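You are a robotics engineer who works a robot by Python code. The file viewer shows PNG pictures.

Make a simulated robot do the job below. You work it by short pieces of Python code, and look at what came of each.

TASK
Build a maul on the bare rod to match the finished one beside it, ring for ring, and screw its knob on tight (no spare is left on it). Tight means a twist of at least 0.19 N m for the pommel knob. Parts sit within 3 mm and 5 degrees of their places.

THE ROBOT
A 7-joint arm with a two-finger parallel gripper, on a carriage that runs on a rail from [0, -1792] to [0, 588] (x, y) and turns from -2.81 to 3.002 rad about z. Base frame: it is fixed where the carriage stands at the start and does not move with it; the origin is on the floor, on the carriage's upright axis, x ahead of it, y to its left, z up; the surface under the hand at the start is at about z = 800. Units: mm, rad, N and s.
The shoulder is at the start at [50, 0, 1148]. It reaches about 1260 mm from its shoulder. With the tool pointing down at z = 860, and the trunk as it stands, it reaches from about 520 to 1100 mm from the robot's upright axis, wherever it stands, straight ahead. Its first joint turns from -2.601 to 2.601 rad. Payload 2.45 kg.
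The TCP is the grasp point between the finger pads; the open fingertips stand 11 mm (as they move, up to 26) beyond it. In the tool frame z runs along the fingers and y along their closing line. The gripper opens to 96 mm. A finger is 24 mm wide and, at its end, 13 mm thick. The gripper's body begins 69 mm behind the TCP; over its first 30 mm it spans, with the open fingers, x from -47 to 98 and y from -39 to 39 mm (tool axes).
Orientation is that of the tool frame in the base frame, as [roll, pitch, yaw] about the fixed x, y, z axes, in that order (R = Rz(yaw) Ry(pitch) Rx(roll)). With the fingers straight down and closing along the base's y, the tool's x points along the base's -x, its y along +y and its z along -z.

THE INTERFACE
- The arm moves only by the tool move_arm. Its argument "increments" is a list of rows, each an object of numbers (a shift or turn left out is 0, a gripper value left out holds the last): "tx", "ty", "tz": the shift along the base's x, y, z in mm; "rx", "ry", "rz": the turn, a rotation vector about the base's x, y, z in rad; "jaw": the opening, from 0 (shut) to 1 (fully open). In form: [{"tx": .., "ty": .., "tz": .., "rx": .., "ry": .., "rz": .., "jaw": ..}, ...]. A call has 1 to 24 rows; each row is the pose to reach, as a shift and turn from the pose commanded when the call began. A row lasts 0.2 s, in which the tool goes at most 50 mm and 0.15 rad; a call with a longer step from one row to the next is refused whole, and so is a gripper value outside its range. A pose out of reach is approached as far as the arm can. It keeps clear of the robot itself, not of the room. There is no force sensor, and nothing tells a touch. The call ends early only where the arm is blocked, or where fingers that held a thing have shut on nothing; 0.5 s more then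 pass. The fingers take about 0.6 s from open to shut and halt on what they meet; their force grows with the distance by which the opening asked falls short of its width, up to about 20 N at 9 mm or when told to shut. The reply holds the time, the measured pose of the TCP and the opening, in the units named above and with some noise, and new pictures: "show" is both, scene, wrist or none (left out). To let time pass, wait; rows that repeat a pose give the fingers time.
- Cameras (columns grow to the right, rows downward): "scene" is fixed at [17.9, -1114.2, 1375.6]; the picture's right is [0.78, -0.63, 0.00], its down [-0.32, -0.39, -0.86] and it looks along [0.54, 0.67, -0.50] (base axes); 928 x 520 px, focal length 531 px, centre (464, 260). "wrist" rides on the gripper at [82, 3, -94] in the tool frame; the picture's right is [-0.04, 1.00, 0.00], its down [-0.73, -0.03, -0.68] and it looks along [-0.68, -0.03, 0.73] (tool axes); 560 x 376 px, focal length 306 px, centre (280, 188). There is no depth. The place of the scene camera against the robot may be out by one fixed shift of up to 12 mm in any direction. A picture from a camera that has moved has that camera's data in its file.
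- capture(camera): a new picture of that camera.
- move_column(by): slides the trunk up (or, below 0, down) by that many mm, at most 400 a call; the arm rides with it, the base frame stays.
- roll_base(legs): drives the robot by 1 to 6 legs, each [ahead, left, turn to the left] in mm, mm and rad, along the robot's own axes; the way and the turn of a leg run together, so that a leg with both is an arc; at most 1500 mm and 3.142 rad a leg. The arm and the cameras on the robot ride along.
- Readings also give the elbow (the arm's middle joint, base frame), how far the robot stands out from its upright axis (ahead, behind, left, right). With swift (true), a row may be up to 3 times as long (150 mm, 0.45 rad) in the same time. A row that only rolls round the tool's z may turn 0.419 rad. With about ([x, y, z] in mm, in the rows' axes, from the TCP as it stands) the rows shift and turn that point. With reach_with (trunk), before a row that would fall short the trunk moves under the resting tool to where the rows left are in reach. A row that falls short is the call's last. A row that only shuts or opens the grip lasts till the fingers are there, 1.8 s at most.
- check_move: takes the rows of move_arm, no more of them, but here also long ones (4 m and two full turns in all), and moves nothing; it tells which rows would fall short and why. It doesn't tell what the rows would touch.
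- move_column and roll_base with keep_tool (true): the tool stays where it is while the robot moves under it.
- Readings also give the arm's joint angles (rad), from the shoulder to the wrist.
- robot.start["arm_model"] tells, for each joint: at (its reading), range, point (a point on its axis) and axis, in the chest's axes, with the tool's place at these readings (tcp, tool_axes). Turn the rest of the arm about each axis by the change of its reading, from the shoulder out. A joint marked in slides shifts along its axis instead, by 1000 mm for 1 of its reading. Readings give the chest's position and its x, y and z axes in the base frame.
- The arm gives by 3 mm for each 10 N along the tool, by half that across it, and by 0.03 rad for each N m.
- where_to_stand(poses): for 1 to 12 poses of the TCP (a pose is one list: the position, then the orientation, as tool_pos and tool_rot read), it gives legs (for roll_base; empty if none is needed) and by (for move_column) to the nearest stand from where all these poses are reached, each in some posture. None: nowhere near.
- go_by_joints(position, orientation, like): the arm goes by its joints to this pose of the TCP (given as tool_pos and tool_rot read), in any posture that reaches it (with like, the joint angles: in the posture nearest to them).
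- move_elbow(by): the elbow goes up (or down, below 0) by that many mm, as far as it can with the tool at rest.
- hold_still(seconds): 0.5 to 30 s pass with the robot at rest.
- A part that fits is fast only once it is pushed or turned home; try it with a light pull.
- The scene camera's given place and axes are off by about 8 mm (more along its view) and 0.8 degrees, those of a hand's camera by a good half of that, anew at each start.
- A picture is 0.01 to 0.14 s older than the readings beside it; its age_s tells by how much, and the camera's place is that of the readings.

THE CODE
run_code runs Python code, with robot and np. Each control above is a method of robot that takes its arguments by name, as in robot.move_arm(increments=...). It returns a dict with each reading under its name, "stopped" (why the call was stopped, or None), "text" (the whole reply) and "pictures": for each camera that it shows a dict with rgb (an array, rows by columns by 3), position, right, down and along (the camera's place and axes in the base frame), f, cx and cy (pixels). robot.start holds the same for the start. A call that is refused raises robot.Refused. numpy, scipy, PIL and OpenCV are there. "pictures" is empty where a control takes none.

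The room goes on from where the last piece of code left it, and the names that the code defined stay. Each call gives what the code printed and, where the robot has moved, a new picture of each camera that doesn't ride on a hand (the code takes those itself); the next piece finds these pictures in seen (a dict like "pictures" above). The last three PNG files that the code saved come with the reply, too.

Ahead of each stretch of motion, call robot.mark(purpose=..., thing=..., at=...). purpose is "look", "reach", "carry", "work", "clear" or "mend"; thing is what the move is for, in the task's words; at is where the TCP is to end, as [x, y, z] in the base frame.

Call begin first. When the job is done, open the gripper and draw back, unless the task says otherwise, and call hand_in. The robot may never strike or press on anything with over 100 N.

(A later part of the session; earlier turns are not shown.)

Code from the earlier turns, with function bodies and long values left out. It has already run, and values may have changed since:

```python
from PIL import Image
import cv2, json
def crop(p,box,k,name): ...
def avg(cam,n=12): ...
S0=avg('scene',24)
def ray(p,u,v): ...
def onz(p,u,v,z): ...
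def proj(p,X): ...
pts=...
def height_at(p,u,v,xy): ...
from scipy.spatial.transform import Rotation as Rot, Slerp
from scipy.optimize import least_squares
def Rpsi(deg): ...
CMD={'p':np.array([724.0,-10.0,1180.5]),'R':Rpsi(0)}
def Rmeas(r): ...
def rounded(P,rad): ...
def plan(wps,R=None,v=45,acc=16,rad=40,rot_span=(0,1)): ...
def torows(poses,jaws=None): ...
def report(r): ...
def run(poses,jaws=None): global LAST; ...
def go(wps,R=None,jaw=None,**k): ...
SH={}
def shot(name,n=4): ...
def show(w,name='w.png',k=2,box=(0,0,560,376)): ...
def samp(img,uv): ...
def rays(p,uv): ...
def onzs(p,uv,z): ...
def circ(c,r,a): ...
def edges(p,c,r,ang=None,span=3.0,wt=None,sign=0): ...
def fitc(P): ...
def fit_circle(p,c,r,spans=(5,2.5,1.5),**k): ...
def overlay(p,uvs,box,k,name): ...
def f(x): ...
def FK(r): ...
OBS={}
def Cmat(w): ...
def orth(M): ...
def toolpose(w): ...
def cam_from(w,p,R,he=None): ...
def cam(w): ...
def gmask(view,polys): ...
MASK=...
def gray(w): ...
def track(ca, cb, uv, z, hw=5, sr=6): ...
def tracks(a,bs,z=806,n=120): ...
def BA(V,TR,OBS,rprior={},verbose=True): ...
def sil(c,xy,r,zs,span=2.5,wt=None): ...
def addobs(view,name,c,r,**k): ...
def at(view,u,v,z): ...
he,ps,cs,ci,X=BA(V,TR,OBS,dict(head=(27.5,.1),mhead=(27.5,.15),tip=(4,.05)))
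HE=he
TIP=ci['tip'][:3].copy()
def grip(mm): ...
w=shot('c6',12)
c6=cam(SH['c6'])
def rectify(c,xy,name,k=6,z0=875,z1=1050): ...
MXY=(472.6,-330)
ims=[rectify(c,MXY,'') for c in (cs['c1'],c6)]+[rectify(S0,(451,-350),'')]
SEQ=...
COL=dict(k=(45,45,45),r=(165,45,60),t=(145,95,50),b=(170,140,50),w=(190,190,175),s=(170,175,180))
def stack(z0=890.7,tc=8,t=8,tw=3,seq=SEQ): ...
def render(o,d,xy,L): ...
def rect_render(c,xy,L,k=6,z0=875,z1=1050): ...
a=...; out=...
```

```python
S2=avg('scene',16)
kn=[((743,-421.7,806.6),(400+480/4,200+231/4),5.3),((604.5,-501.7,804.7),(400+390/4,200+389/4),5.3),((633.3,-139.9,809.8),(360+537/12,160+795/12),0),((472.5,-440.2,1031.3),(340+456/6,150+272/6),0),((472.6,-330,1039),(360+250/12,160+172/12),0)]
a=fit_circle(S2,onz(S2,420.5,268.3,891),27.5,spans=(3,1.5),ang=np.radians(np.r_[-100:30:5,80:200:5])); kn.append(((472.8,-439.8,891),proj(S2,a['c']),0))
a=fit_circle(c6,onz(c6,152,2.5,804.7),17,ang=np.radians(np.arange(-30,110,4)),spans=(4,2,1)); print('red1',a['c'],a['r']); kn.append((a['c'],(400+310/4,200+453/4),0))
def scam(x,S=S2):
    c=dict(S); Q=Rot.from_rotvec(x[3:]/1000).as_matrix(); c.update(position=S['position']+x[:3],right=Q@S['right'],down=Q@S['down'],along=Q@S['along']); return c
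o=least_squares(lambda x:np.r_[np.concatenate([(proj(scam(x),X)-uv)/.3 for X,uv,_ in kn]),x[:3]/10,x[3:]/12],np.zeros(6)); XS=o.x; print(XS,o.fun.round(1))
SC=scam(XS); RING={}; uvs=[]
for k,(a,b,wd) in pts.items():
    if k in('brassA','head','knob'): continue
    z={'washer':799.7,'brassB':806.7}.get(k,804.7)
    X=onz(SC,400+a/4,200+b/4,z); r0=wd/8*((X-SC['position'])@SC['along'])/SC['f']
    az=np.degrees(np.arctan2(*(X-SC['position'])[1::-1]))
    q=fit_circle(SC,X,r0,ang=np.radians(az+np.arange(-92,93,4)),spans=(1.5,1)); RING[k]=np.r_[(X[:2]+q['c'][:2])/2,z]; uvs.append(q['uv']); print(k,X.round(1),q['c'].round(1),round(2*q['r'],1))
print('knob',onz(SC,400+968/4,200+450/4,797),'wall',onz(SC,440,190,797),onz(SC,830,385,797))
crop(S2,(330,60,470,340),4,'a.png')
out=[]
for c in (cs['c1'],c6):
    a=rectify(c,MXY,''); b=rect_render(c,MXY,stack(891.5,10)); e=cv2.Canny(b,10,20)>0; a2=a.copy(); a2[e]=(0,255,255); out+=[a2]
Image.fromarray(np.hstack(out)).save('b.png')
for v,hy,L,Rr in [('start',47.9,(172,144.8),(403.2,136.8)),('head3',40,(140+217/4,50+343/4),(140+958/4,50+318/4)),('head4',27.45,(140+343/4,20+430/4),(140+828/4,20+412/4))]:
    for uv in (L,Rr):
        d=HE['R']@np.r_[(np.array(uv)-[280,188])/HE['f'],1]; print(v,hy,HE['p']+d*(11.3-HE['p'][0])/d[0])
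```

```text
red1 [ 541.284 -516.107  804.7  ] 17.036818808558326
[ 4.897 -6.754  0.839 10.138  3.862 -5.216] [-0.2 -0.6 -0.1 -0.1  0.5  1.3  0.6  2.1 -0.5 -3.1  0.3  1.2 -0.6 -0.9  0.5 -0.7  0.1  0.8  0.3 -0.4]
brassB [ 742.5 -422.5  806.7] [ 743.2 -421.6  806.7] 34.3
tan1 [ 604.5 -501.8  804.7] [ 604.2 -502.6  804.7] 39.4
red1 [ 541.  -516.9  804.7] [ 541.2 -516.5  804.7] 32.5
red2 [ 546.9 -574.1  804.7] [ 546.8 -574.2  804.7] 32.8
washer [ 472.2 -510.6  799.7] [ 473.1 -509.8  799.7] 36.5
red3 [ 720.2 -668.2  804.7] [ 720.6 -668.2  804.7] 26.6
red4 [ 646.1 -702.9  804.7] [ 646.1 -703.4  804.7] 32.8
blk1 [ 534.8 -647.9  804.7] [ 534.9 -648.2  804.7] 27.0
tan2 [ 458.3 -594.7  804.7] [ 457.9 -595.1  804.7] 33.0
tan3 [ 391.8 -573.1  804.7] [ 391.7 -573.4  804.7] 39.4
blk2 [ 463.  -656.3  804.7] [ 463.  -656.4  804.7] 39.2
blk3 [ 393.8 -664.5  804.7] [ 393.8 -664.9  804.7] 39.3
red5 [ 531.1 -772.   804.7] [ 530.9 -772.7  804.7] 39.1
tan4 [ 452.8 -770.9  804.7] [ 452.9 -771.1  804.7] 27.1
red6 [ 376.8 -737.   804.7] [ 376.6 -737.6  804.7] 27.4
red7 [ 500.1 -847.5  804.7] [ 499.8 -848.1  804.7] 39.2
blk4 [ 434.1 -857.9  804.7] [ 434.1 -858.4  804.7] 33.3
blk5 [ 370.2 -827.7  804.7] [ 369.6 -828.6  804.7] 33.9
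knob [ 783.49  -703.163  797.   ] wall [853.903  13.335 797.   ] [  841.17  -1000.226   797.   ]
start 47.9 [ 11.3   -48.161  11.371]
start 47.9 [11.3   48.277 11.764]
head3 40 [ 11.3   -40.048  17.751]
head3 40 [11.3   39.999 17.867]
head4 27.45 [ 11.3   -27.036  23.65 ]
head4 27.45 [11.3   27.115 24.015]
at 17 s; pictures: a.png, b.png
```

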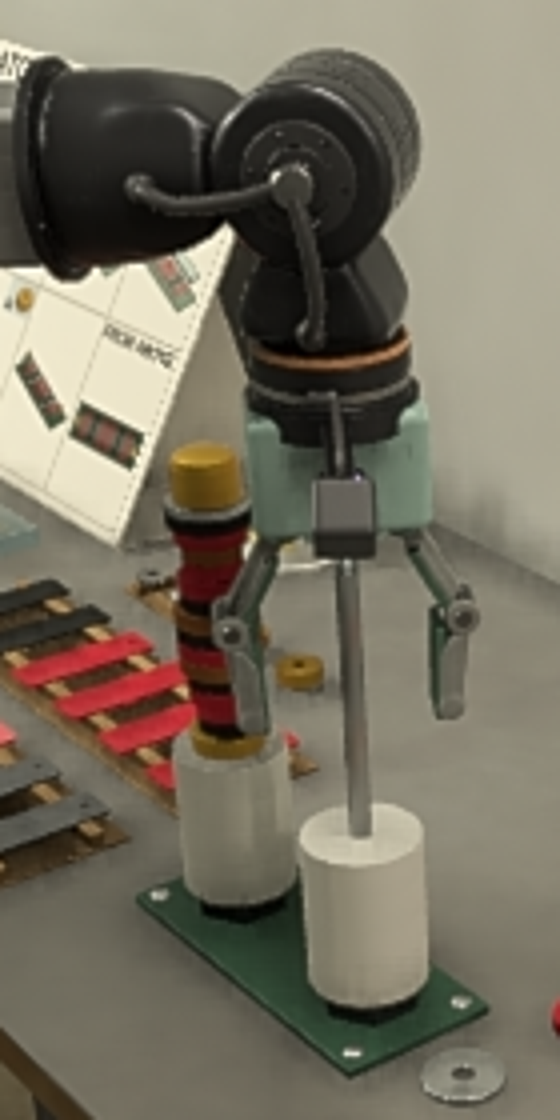

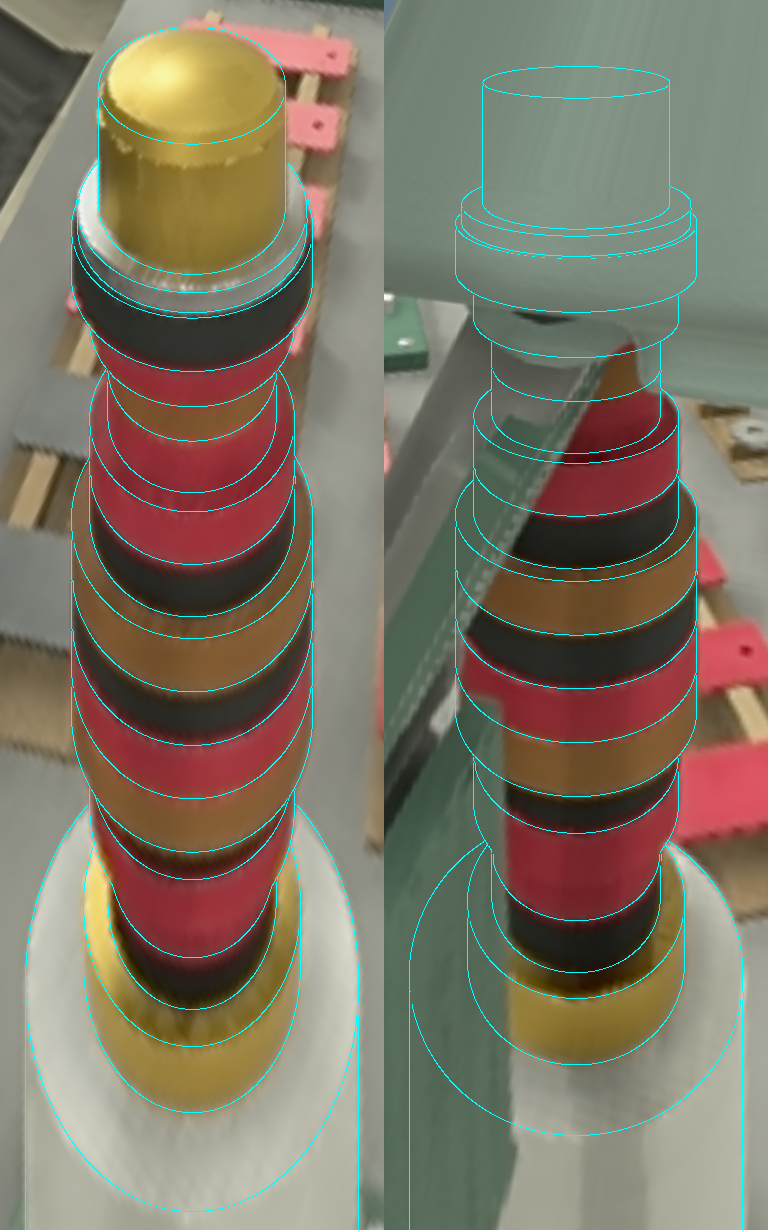

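```python
robot.mark(purpose='reach',thing='brass collar',at=[743,-421.5,825])
r=go([(474,-439,1085),(620,-436,1075),(738,-430,1000)],rad=[22,70],v=45,acc=16)
r=robot.roll_base(legs=[[0,-1170,0]],keep_tool=True); LAST=r; print(r['text'])
w=shot('b0'); show(w)
```

```text
t 19.8 cmd [ 738. -430. 1000.] err [-0.8  1.4  0.5] rot err [-0.002  0.001  0.   ] grip 70.5 chest [0.0, 0.1, 1148.8] stopped None
t: 43.8
tool_pos: [744.8, -461.9, 1000.2]
tool_rot: [-3.141, -0.001, -2.102]
grip_width: 70.5
joint angles: [-0.822, 1.639, 0.276, 0.276, -0.002, -1.641, -0.227]
elbow: [673.8, -534.2, 1210.2]
trunk travel left (down, up): [-653.0, 57.0]
robot x, y, heading: [3.1, -1194.3, -0.011]
stands out: [790.0, 267.0, 1994.0, 808.0]
chest position: [-0.7, -1195.2, 1147.8]
chest axes: [[1.0, -0.0092, 0.0], [0.0092, 1.0, -0.0001], [0.0, 0.0001, 1.0]]
at 44 s; pictures: scene, w.png
```

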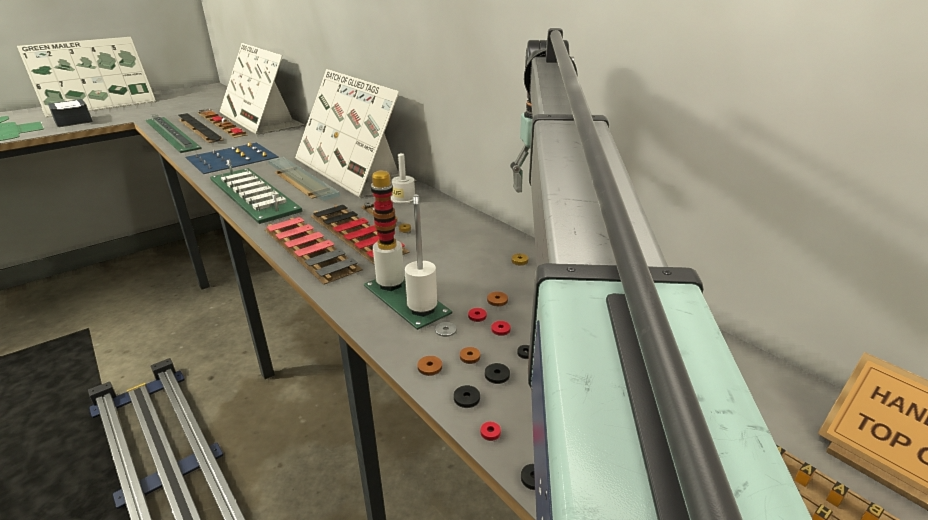

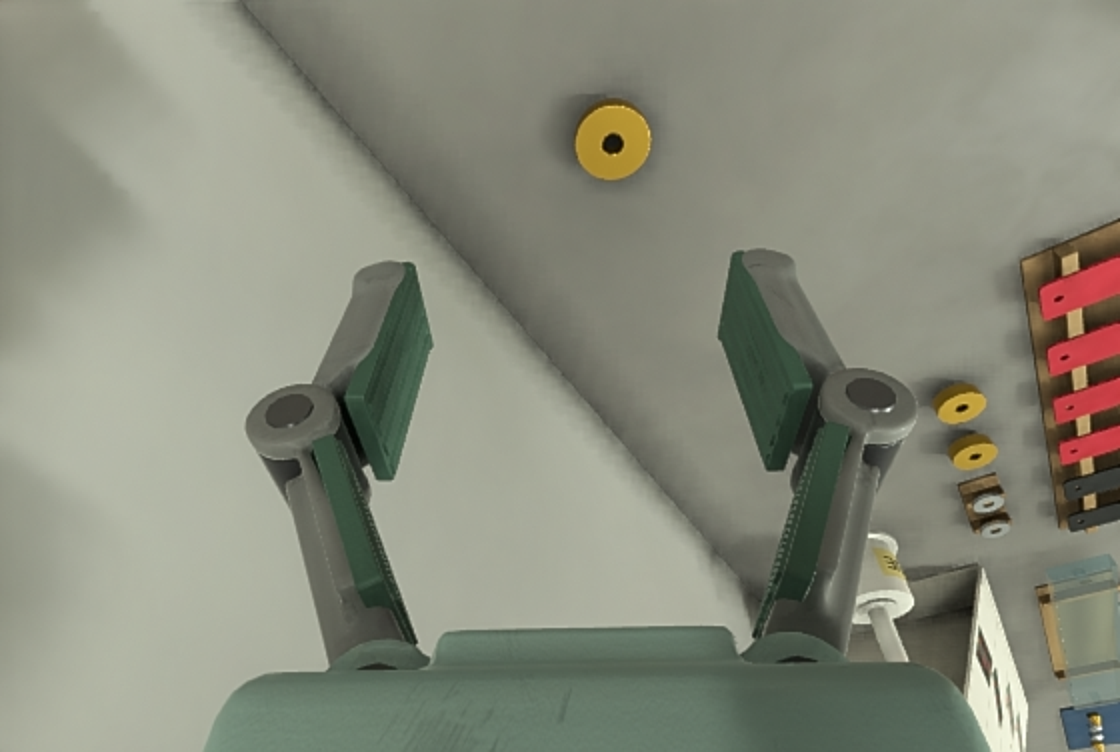

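```python
w=SH['b0']; p,R=toolpose(w); print(p,FK(w['r'])[0],np.degrees(np.arctan2(-R[1,0],-R[0,0])))
CMD['p']=p+[.5,0,.5]; CMD['R']=Rpsi(60-np.degrees(.0092))
c=cam(w)
a=fit_circle(c,onz(c,306.3,72,806.7),18,spans=(2,1.5,1)); print(a['c'],a['r'],a['mad'])
a=fit_circle(c,onz(c,306.3,72,806.7),5.2,spans=(2,1.5,1)); print(a['c'],a['r'],a['mad'])
print(onz(c,481,204,809.8),onz(c,488,228.3,810))
for k in ['brassB','blk5','blk4','red7','red6']:
    print(k,robot.check_move(increments=torows([(np.r_[RING[k][:2],824],Rpsi(60))]))['text'])
```

```text
[ 743.865 -462.086  999.783] [ 743.467 -463.083 1000.115] 59.539829227040556
[ 743.133 -422.255  806.7  ] 17.874379865816223 0.10705159428311894
[ 743.188 -422.17   806.7  ] 5.028753216118848 0.09379425393665519
[ 633.214 -142.052  809.8  ] [632.909 -82.234 810.   ]
brassB every row is in reach
blk5 every row is in reach
blk4 every row is in reach
red7 every row is in reach
red6 every row is in reach
at 44 s; pictures: scene
```

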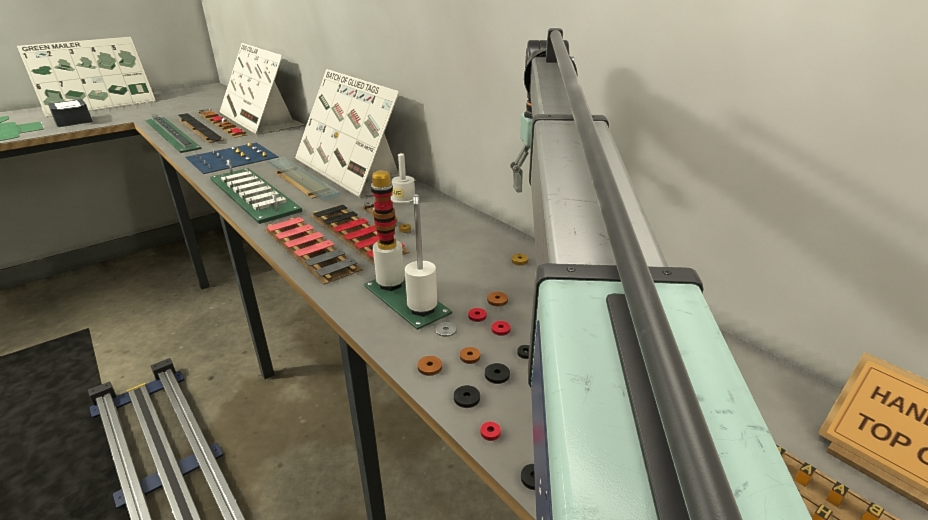

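```python
robot.mark(purpose='reach',thing='brass collar',at=[743,-422,825])
r=go([(743.3,-422.2,900),(743.3,-422.2,852)],Rpsi(60),jaw=52,rad=45)
w=shot('b1'); show(w); c=cam(w); print(toolpose(w)[0]-CMD['p'])
a=fit_circle(c,[743.1,-422.2,806.7],18,spans=(4,1.5,1)); h=fit_circle(c,a['c'],5.3,spans=(2,1)); print(a['c'],a['r'],a['mad'],h['c'],h['r'],c['position']+(a['c']-c['position'])*18/a['r'])
overlay(w,[a['uv'],h['uv'],proj(c,circ(a['c']-[0,0,10],a['r'],np.radians(np.arange(160,320,4))))],(210,70,370,190),7,'a.png')
```

```text
t 45.6 cmd [ 743.3 -422.2  852. ] err [-1.1  1.5 -2.2] rot err [-0.003 -0.     0.   ] grip 52.6 chest [-0.7, -1195.3, 1147.8] stopped None
[-1.53   2.273 -1.594]
[ 742.156 -422.052  806.7  ] 17.866927602823246 0.05250067217454735 [ 742.212 -422.081  806.7  ] 5.175444698204672 [ 742.469 -421.529  805.664]
at 46 s; pictures: scene, w.png, a.png
```

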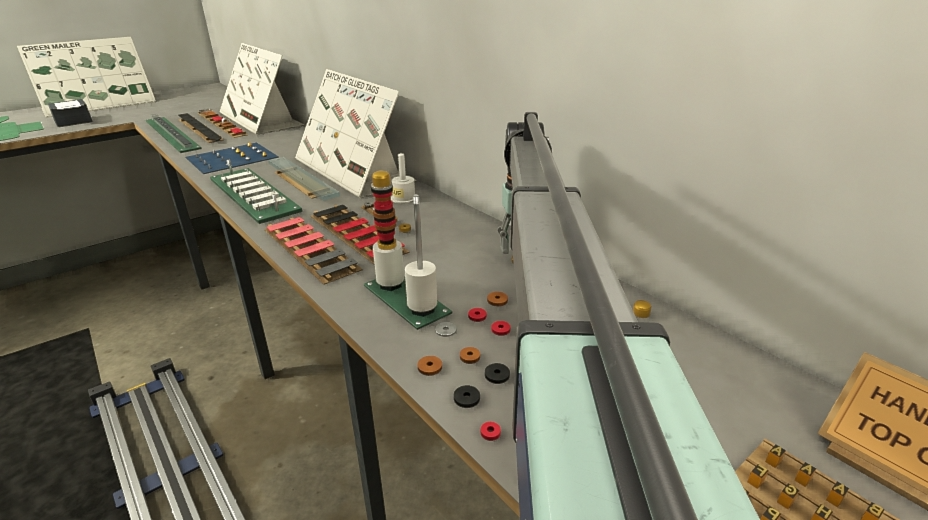

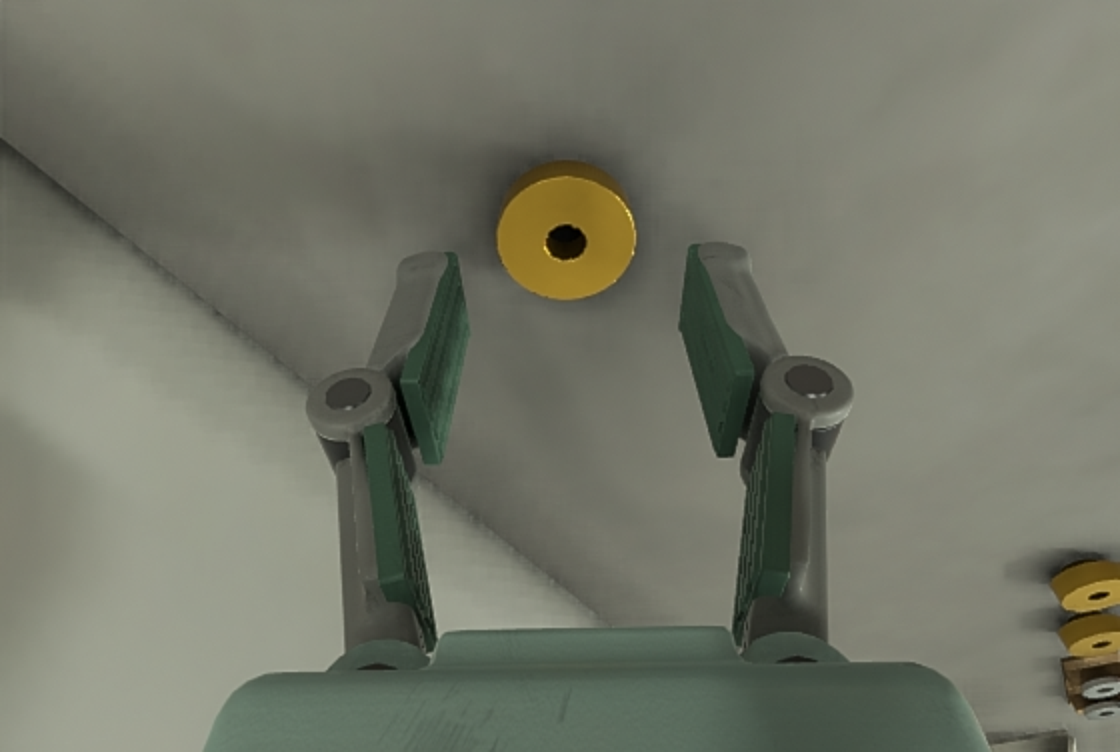

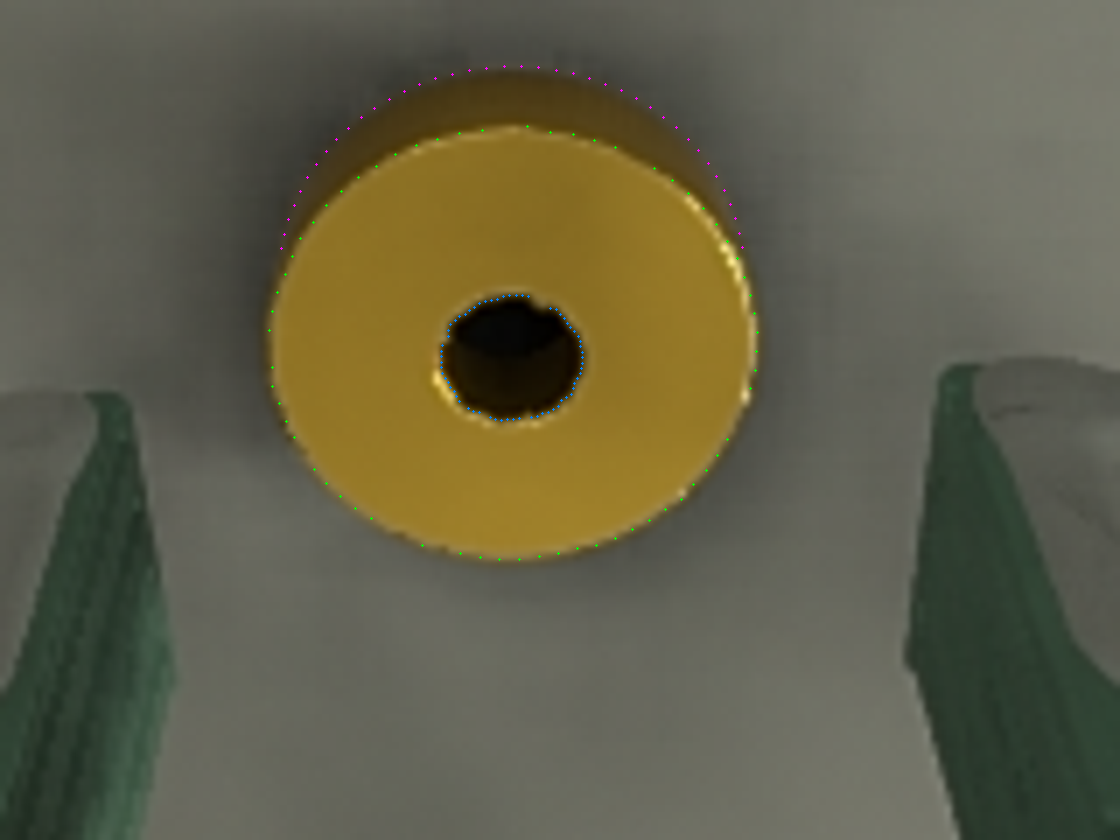

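```python
p,R=toolpose(w); top=np.array([742.3,-421.8,806.3]); tgt=CMD['p']+(top+[0,0,18]-p); print(tgt)
poses=plan([tgt],v=15,acc=8); r=run(poses+[poses[-1],poses[-1]],{len(poses)+1:0})
w=shot('b2'); show(w)
def toolcam(w):
    # camera in a level frame at the TCP: x ahead (-tool x), y = tool y, z up
    return cam_from(w,np.zeros(3),Rpsi(0))
def inhand(w,r,z,name='a.png',c0=(0,0)):
    c=toolcam(w); h=fit_circle(c,[*c0,z],5.3,spans=(6,3,1.5,1)); a=fit_circle(c,h['c'],r,spans=(2.5,1.5,1))
    X=c['position']+(a['c']-c['position'])*r/a['r']
    print('in hand: rim',a['c'],round(a['r'],2),round(a['mad'],3),'hole',h['c'],round(h['r'],2),'scaled',X)
    if name: overlay(w,[a['uv'],h['uv']],(210,90,370,210),6,name)
    return X,a,h
_=inhand(w,18,-18)
```

```text
[ 743.83  -424.073  825.894]
t 47.8 cmd [ 743.8 -424.1  825.9] err [-0.8  0.8  0. ] rot err [-0.002 -0.001  0.   ] grip 35.6 chest [-0.8, -1195.4, 1147.8] stopped None
in hand: rim [  0.169  -0.009 -18.   ] 17.6 0.089 hole [  0.226   0.062 -18.   ] 5.16 scaled [  2.05   -0.006 -20.542]
at 48 s; pictures: scene, w.png, a.png
```

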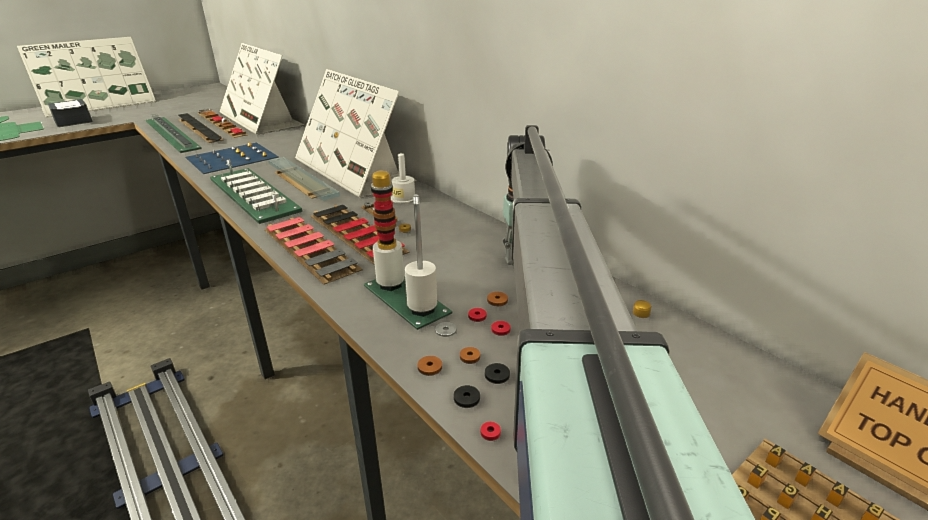

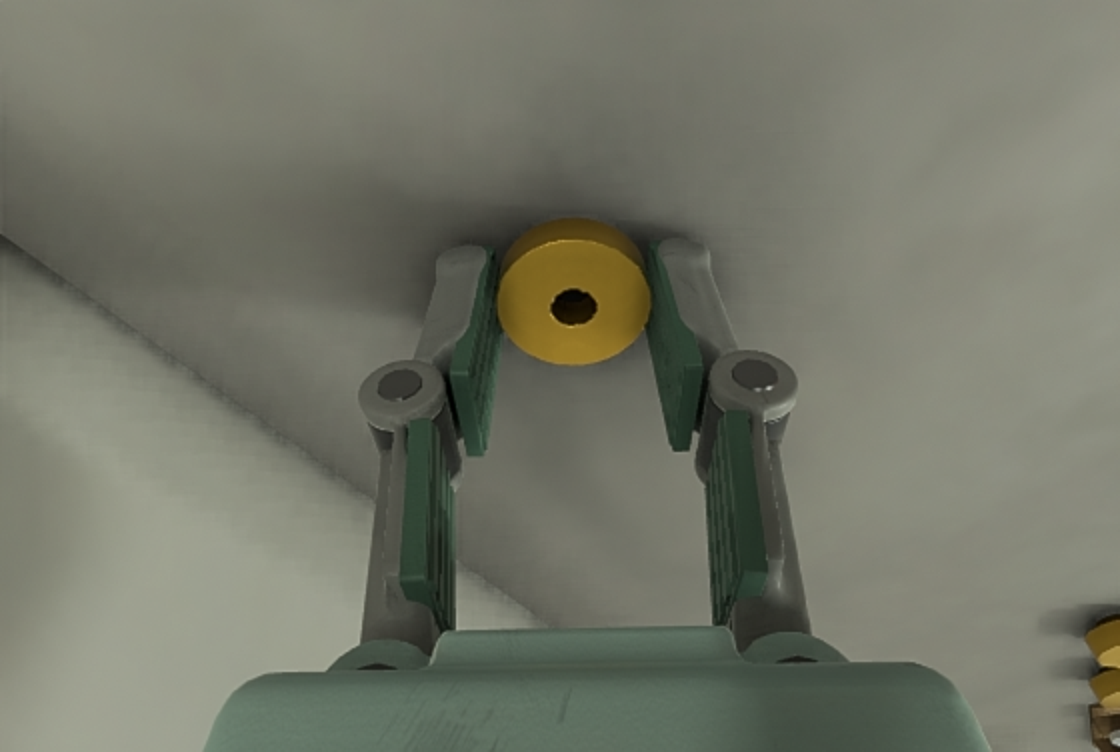

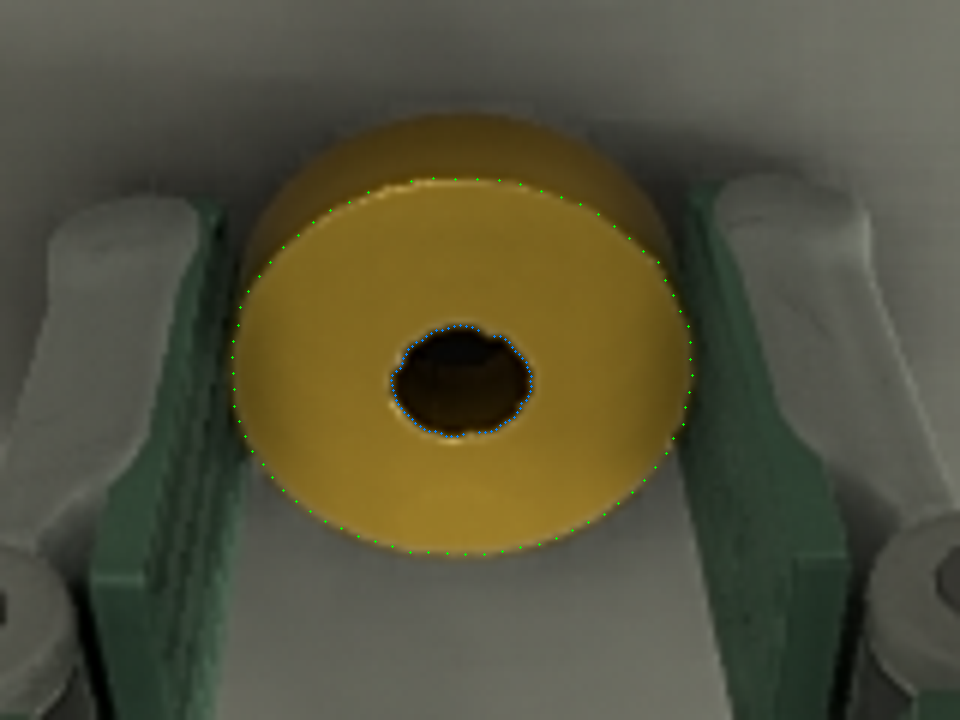

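```python
print(toolpose(SH['b2'])[0]-CMD['p'])
robot.mark(purpose='carry',thing='brass collar',at=[472,-441,975])
r=go([(743.8,-424.1,960),(540,-438,1120),(472.5,-442.5,1120),(472.5,-442.5,1106)],rad=[90,60,14])
w=shot('b3',6); show(w); c=cam(w); print(toolpose(w)[0]-CMD['p'])
_=inhand(w,17.8,-19.3,None)
t=fit_circle(c,TIP,4,spans=(3,1.5,1)); print(t['c'],t['r'],t['mad'])
overlay(w,[t['uv']],(240,20,340,130),8,'a.png')
```

```text
[-0.959  0.179  0.118]
t 50.9 cmd [ 472.5 -442.5 1106. ] err [-0.3 -1.9 -0.9] rot err [-0.003 -0.     0.   ] grip 35.6 chest [-0.7, -1195.3, 1147.8] stopped None
[-0.234 -0.774 -0.27 ]
in hand: rim [  1.09    0.047 -19.3  ] 17.8 0.09 hole [  1.068   0.042 -19.3  ] 5.33 scaled [  1.074   0.047 -19.279]
[ 472.937 -439.597 1031.211] 4.583957151155768 0.19336277669299662
at 51 s; pictures: scene, w.png, a.png
```

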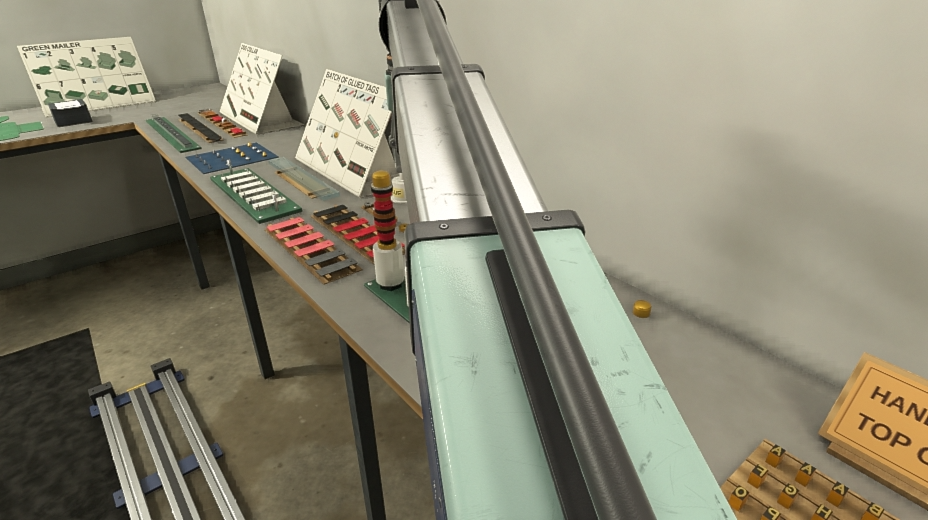

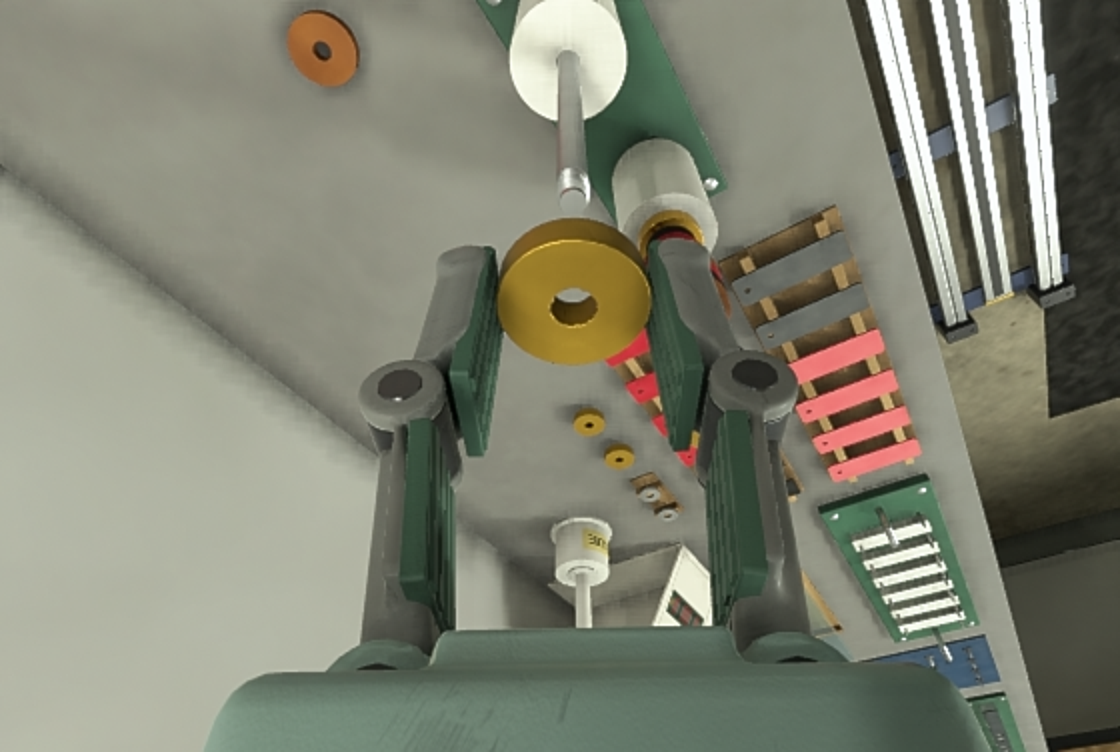

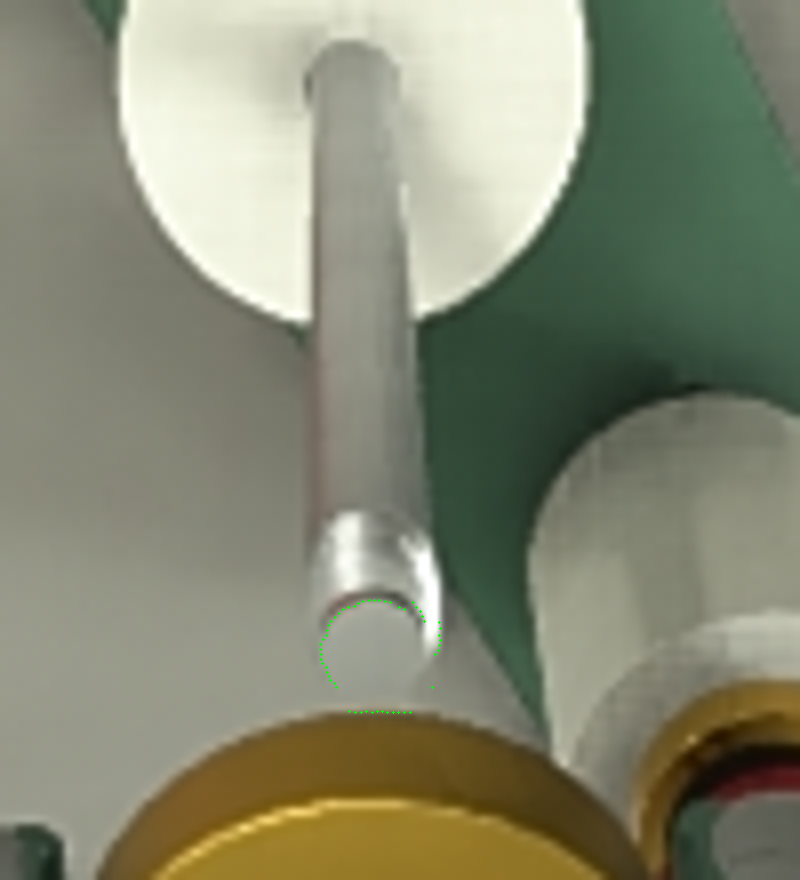

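```python
held2=[(490,205),(660,205),(720,230),(740,340),(810,350),(850,700),(320,700),(345,360),(410,340),(430,235)]
MASK['b3']=gmask(0,[held2,[(830,0),(1120,0),(1120,752),(1030,752)],[(500,0),(640,0),(610,210),(545,210)]])
MASK['c6']=gmask(0,[[(470,0),(660,0),(670,230),(600,300),(615,650),(530,650)],[(705,235),(805,235),(850,360),(930,370),(920,450),(850,700),(740,700),(690,600),(620,300)],[(0,250),(450,250),(450,700),(0,700)],[(930,0),(1120,0),(1120,752),(1070,752)]])
V=list(MASK); TR=sum([tracks(a,V) for a in ['head1','c1','c3','b3','c6']],[])
print(len(TR),{v:sum(v in t for t in TR) for v in V})
addobs('b3','tan1_h',[604.5,-501.7,804.7],5.2,spans=(2,1.5,1)); addobs('c6','tan1_h',[604.5,-501.7,804.7],5.2,spans=(2,1.5,1)); addobs('c6','brass_h',[743,-421.7,806.7],5.2,spans=(2,1.5,1))
HANG=np.radians(np.r_[-40:40:4,82:160:4])
addobs('b3','nhead',[472.6,-440,891.2],27.5,ang=HANG,spans=(3,1.5,1)); addobs('c6','nhead',[472.6,-440,891.2],27.5,ang=np.radians(np.r_[-40:30:4,92:160:4]),spans=(3,1.5,1))
he,ps,cs,ci,X=BA(V,TR,OBS,dict(head=(27.5,.1),mhead=(27.5,.15),nhead=(27.5,.15),tip=(4,.05))); HE=he; TIP=ci['tip'][:3].copy()
def tipfit(c,guess,psi=60):
    g=np.array(guess,float)
    for sp in (2.5,1.2):
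        uv,m=edges(c,g,4,ang=np.radians(psi+180+np.arange(-65,66,5)),span=sp,wt=(1,1,1),sign=-1); P=onzs(c,uv,g[2])
        o=least_squares(lambda x:np.linalg.norm(P[:,:2]-x,axis=1)-4,g[:2],loss='soft_l1',f_scale=.1); g[:2]=o.x
    return g,uv,np.median(np.abs(o.fun))
print(tipfit(cs['b3'],TIP)[::2],tipfit(cs['c2'],TIP,95)[::2],tipfit(cs['c1'],TIP,118)[::2])
Xh,a,h=inhand(SH['b3'],17.8,-19.3,None)
p,R=ps['b3']; print(p+R@Rpsi(0).T@Xh)
```

```text
165 {'head1': 74, 'head2': 33, 'head3': 8, 'head4': 13, 'c1': 51, 'c2': 100, 'c3': 72, 'b3': 111, 'c6': 56}
b3 tan1_h [ 605.61 -501.99  804.7 ] 5.25 0.1 72
c6 tan1_h [ 604.77 -501.53  804.7 ] 5.32 0.094 71
c6 brass_h [ 742.65 -421.74  806.7 ] 4.93 0.139 61
b3 nhead [ 473.64 -439.99  891.2 ] 27.41 0.077 39
c6 nhead [ 472.9  -439.66  891.2 ] 27.47 0.059 35
HE [ 83.658  -0.16  -95.265] [-2.081 -1.717 -1.172  0.202] [0.448 0.298 0.535 1.588 1.3   1.879 0.582] med px 0.06753575765932045
head1 pose-cmd [ 0.64 -0.58 -0.37] d [-0.03  0.42  0.05 -0.01  0.47  0.05]
head2 pose-cmd [-1.28 -0.29 -0.8 ] d [ 0.01 -0.44 -0.34 -0.3  -0.08  0.22]
head3 pose-cmd [-1.33 -1.13 -0.93] d [ 0.32 -0.53  0.12 -0.07  0.18 -0.34]
head4 pose-cmd [-0.64 -1.26 -0.07] d [-0.17  0.31  0.17  0.05 -0.04  0.01]
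c1 pose-cmd [-0.95  0.25 -0.12] d [ 0.07  0.4  -0.41 -0.18 -0.37  0.04]
c2 pose-cmd [-0.54 -0.45  0.38] d [-0.12 -0.01  0.06  0.03 -0.05 -0.14]
c3 pose-cmd [-0.42  0.49 -0.39] d [ 0.58  0.09  0.15  0.   -0.12  0.12]
b3 pose-cmd [-0.84 -0.81 -0.12] d [-0.61 -0.03  0.15  0.99  0.18 -0.47]
c6 pose-cmd [-1.28  0.81 -1.42] d [-0.03 -0.21  0.04 -0.46 -0.16  0.56]
brass_h [ 743.16 -421.74  806.28    5.15] [0.65 0.52 0.86 0.05]
head [ 648.97 -348.65  870.95   27.5 ] [0.41 0.53 0.7  0.1 ]
mhead [ 472.74 -329.7   890.19   27.5 ] [0.53 1.65 2.4  0.15]
nhead [ 473.   -439.69  890.8    27.51] [0.44 0.57 0.98 0.11]
nutA_h [ 633.33 -140.18  809.99    3.71] [0.59 0.81 0.94 0.12]
nutB_h [633.34 -80.64 810.4    3.73] [0.66 0.8  0.86 0.09]
tan1_h [ 604.94 -501.72  804.52    5.3 ] [0.61 0.5  1.02 0.08]
tip [ 472.65 -440.43 1031.67    4.  ] [0.36 0.58 0.93 0.04]
(array([ 472.549, -440.374, 1031.674]), np.float64(0.09354702473431509)) (array([ 472.785, -440.416, 1031.674]), np.float64(0.057209328165983564)) (array([ 472.651, -440.48 , 1031.674]), np.float64(0.050768889381728854))
in hand: rim [  1.092   0.049 -19.3  ] 17.8 0.091 hole [  1.072   0.045 -19.3  ] 5.33 scaled [  1.068   0.049 -19.268]
[ 472.169 -442.378 1086.611]
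at 51 s; pictures: none, as the robot has not moved
```

```python
CS=dict(cs)
LM=[(t,Xi) for t,Xi in zip(TR,X) if len(t)>=3 and 785<Xi[2]<900 and max(np.linalg.norm(proj(cs[v],Xi)-t[v]) for v in t)<.4 and any(v in t for v in('c6','c1','head1'))]
print(len(LM))
def localize(w,mask,verbose=True):
    p0,R0=toolpose(w); c=cam_from(w,p0,R0); P=[];U=[]
    for t,Xi in LM:
        q=proj(c,Xi)
        if not(7<q[0]<553 and 7<q[1]<300) or mask[int(q[1])-4:int(q[1])+5,int(q[0])-4:int(q[0])+5].min()==0: continue
        v=min(t,key=lambda v:np.linalg.norm(CS[v]['position']-c['position']))
        q,s=track(CS[v],c,proj(CS[v],Xi),Xi[2],sr=4)
        if s>.92: P.append(Xi);U.append(q)
    P=np.array(P);U=np.array(U); hc=ci['nhead']
    huv,_=edges(c,hc[:3],hc[3],ang=np.radians(np.r_[-45:5:3,118:165:3]),span=2.5,wt=(1,1,1),sign=-1)
    def f(x):
        c=cam_from(w,p0+x[:3],Rot.from_rotvec(x[3:]/1000).as_matrix()@R0)
        return np.r_[((proj(c,P)-U)/.15).ravel(),x/[.5,.5,.5,.7,.7,.7],(np.linalg.norm(onzs(c,huv,hc[2])[:,:2]-hc[:2],axis=1)-hc[3])/.8]
    o=least_squares(f,np.zeros(6),loss='soft_l1',f_scale=1.5); sd=np.sqrt(np.diag(np.linalg.inv(o.jac.T@o.jac)))
    p,R=p0+o.x[:3],Rot.from_rotvec(o.x[3:]/1000).as_matrix()@R0
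    if verbose: print('loc n',len(P),'d',o.x.round(2),'sd',sd[:3].round(2),'pose-cmd',(p-w['cmd_p']).round(2))
    return p,R
r=go([CMD['p']+[.45,1.95,-41]],v=25,acc=12)
w=shot('b4',6); show(w)
p,R=localize(w,MASK['b3']); cur=p+R@Rpsi(0).T@(Xh-[0,0,10]); print(cur,TIP-cur)
o=sil(cam_from(w,p,R),cur[:2],5,np.arange(900,995,4.)); print(np.median(o[0][1]),np.median(o[1][1]))
```

```text
91
t 52.2 cmd [ 473.  -440.6 1065. ] err [-0.6  0.9  1. ] rot err [-0.002 -0.001  0.   ] grip 35.6 chest [-0.6, -1195.2, 1147.8] stopped None
loc n 60 d [ 0.33  0.11 -0.15  1.13 -0.39 -0.75] sd [0.18 0.08 0.12] pose-cmd [-0.83  1.25 -0.03]
[ 472.645 -438.362 1035.701] [ 0.    -2.069 -4.027]
3.9212597063314503 -6.157017869292403
at 52 s; pictures: scene, w.png
```

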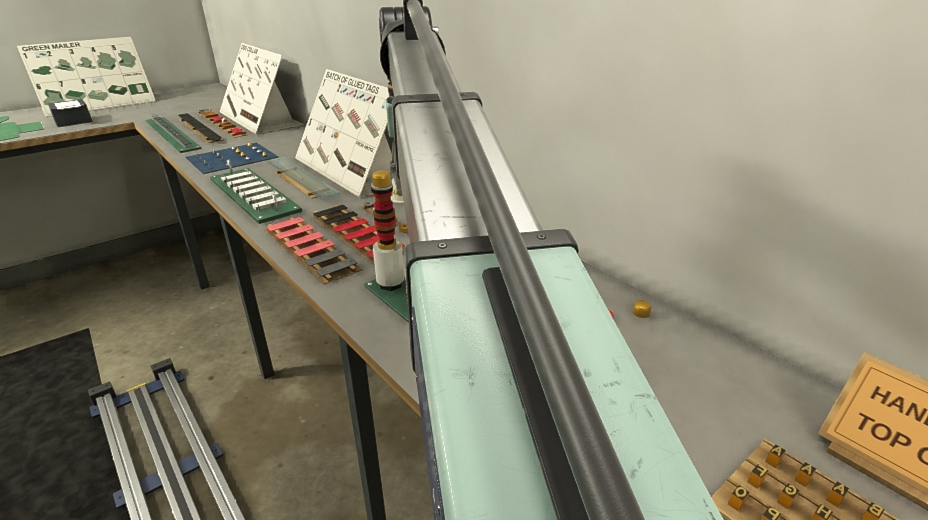

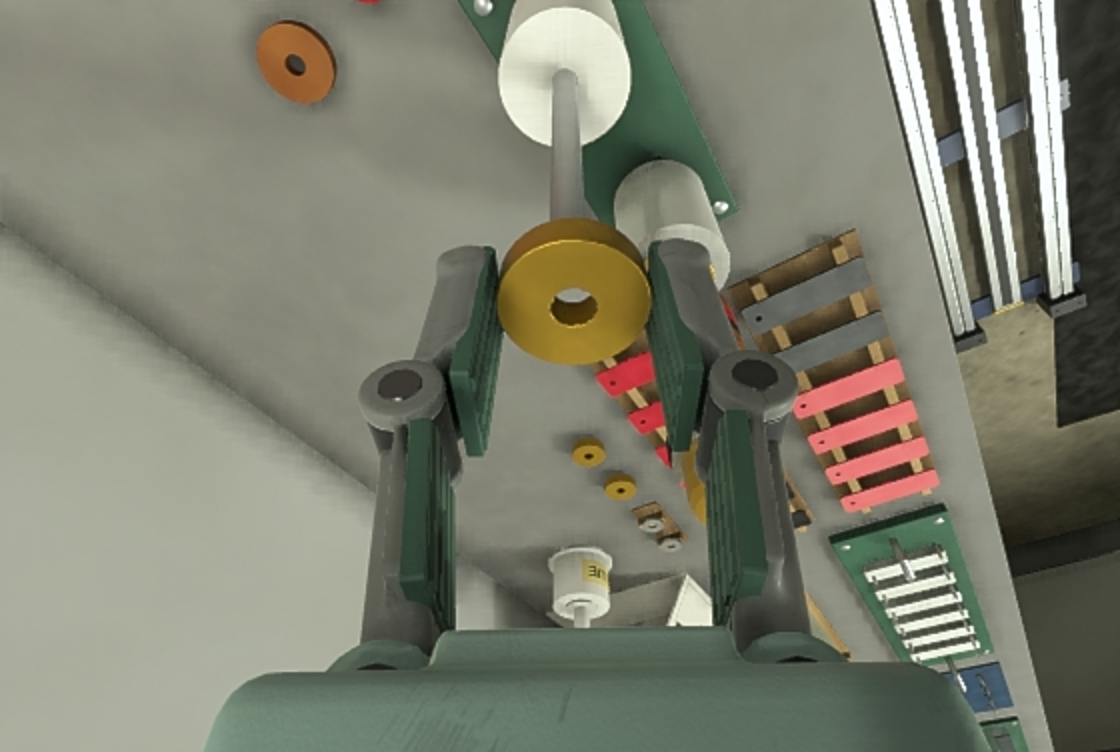

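```python
r=run([(CMD['p']+[0,-1.8,-2],CMD['R'])])
w=shot('b5',6)
p,R=localize(w,MASK['b3']); cur=p+R@Rpsi(0).T@(Xh-[0,0,10]); print(cur,TIP-cur)
o=sil(cam_from(w,p,R),cur[:2],5,np.arange(900,995,4.)); print(np.median(o[0][1]),np.median(o[1][1]))
for k in ['b3','b4','b5']: print(SH[k]['r']['joint angles'])
```

```text
t 53.1 cmd [ 473.  -442.4 1063. ] err [0.2 0.9 0.6] rot err [-0.002 -0.001  0.   ] grip 35.6 chest [-0.6, -1195.2, 1147.8] stopped None
loc n 60 d [-0.15 -0.9  -0.38  0.8  -0.42 -0.31] sd [0.17 0.08 0.12] pose-cmd [-0.56  0.79 -0.35]
[ 472.915 -440.628 1033.386] [-0.269  0.197 -1.712]
5.212432198211625 -4.546627971223105
[-1.068, 1.772, 0.211, 0.211, -0.002, -1.772, 0.012]
[-1.072, 1.724, 0.208, 0.208, -0.002, -1.726, 0.014]
[-1.07, 1.723, 0.208, 0.208, -0.002, -1.723, 0.012]
at 53 s; pictures: scene
```

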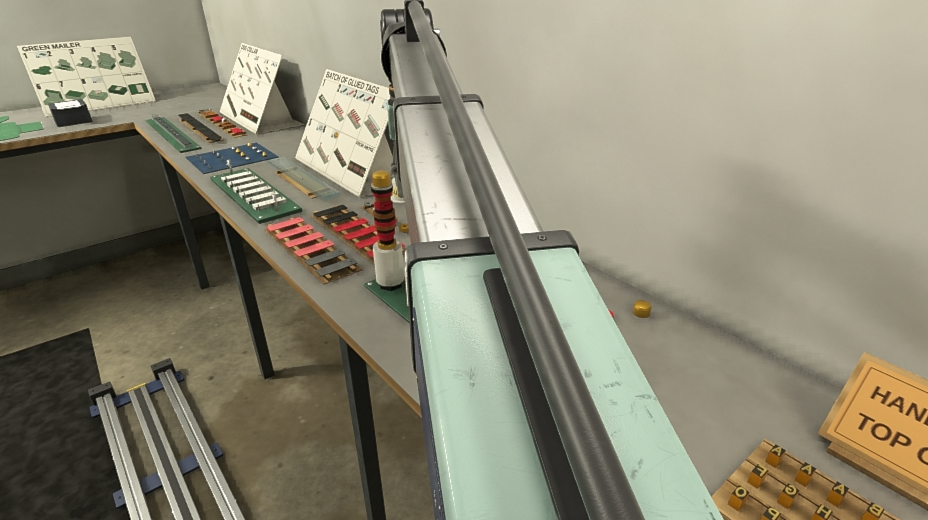

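```python
p=CMD['p']+[-.2,.15,0]
r=run([(p-[0,0,d],CMD['R']) for d in (2,5,9,14,18)])
w=shot('b6',4); show(w,'a.png',5,(200,70,380,210))
p,R=localize(w,MASK['b3']); cur=p+R@Rpsi(0).T@(Xh-[0,0,10]); print(cur,TIP-cur)
a=fit_circle(toolcam(w),Xh,17.8,spans=(3,1.5,1)); print(a['c'],a['r'],a['mad'])
```

```text
t 54.4 cmd [ 472.8 -442.2 1045. ] err [-0.1  0.1  1.4] rot err [-0.003 -0.     0.   ] grip 35.6 chest [-0.6, -1195.2, 1147.8] stopped None
loc n 55 d [ 0.05 -0.26  0.36  1.19 -0.55 -0.7 ] sd [0.17 0.08 0.12] pose-cmd [-0.74  0.11  0.72]
[ 472.527 -441.16  1016.454] [ 0.119  0.729 15.22 ]
[  1.088   0.06  -19.268] 17.808541050352016 0.08872150981955151
at 54 s; pictures: scene, a.png
```

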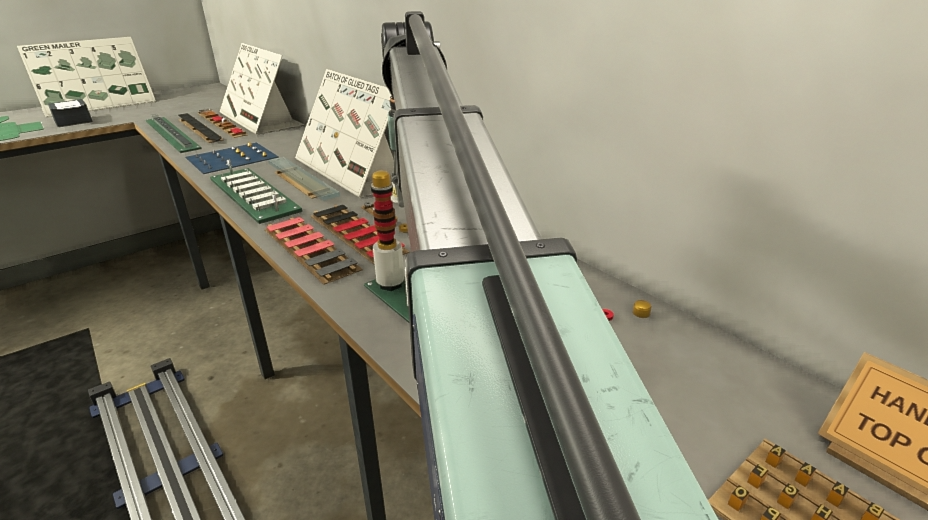

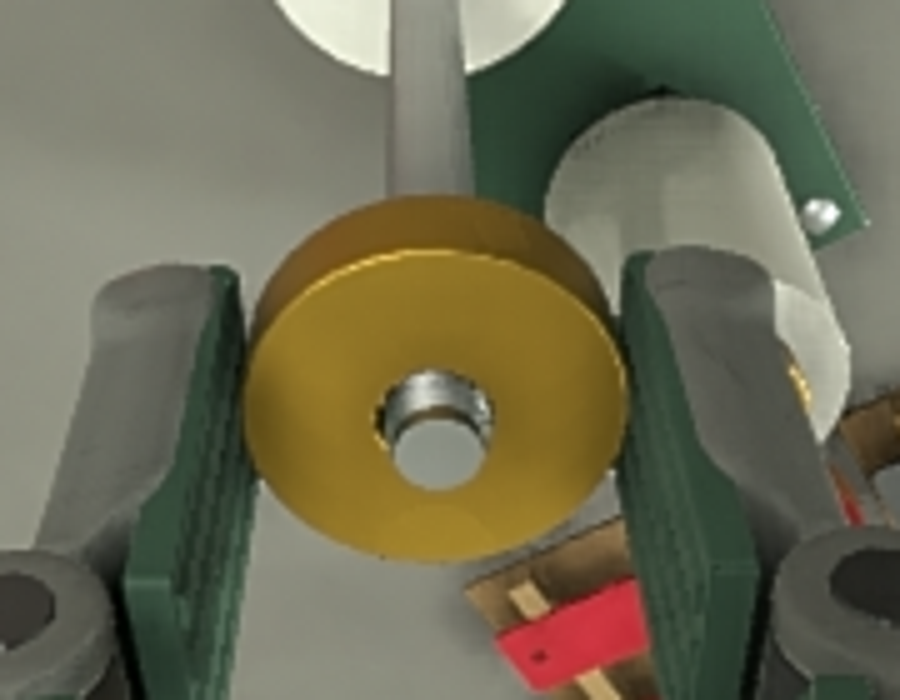

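```python
t=fit_circle(cam_from(w,p,R),TIP,4,spans=(2,1,1)); print(t['c'],t['r'],t['mad'])
poses=plan([(472.8,-442.0,976)],v=25,acc=10); r=run(poses)
w=shot('b7',4); p,R=localize(w,MASK['b3']&MASK['c6'])
robot.mark(purpose='clear',thing='brass collar',at=[473,-442,1075])
r=grip(46)
w=shot('b8',4); show(w); p,R=localize(w,MASK['b3']&MASK['c6']); c=cam_from(w,p,R)
a=fit_circle(c,[472.7,-440.2,901],17.8,ang=np.radians(np.arange(100,381,4)),spans=(3,1.5,1)); print(a['c'],a['r'],a['mad'])
```

```text
[ 472.39  -440.842 1031.674] 4.0215180811307905 0.0517406198619661
t 56.0 cmd [ 472.8 -442.   976. ] err [ 0.5  0.9 -1. ] rot err [-0.003 -0.     0.   ] grip 35.6 chest [-0.7, -1195.3, 1147.8] stopped None
loc n 23 d [ 0.45 -0.17  0.04  0.14 -0.57 -0.22] sd [0.15 0.07 0.1 ] pose-cmd [ 0.08  1.21 -1.11]
t 56.8 cmd [ 472.8 -442.   976. ] err [ 0.6  0.9 -1.2] rot err [-0.003 -0.     0.   ] grip 45.7 chest [-0.7, -1195.3, 1147.8] stopped None
loc n 24 d [ 0.47 -0.19 -0.04  0.11 -0.52 -0.26] sd [0.14 0.07 0.1 ] pose-cmd [ 0.14  1.21 -1.32]
[ 472.864 -439.951  901.   ] 17.74160075842639 0.1224758188909334
at 57 s; pictures: scene, w.png
```

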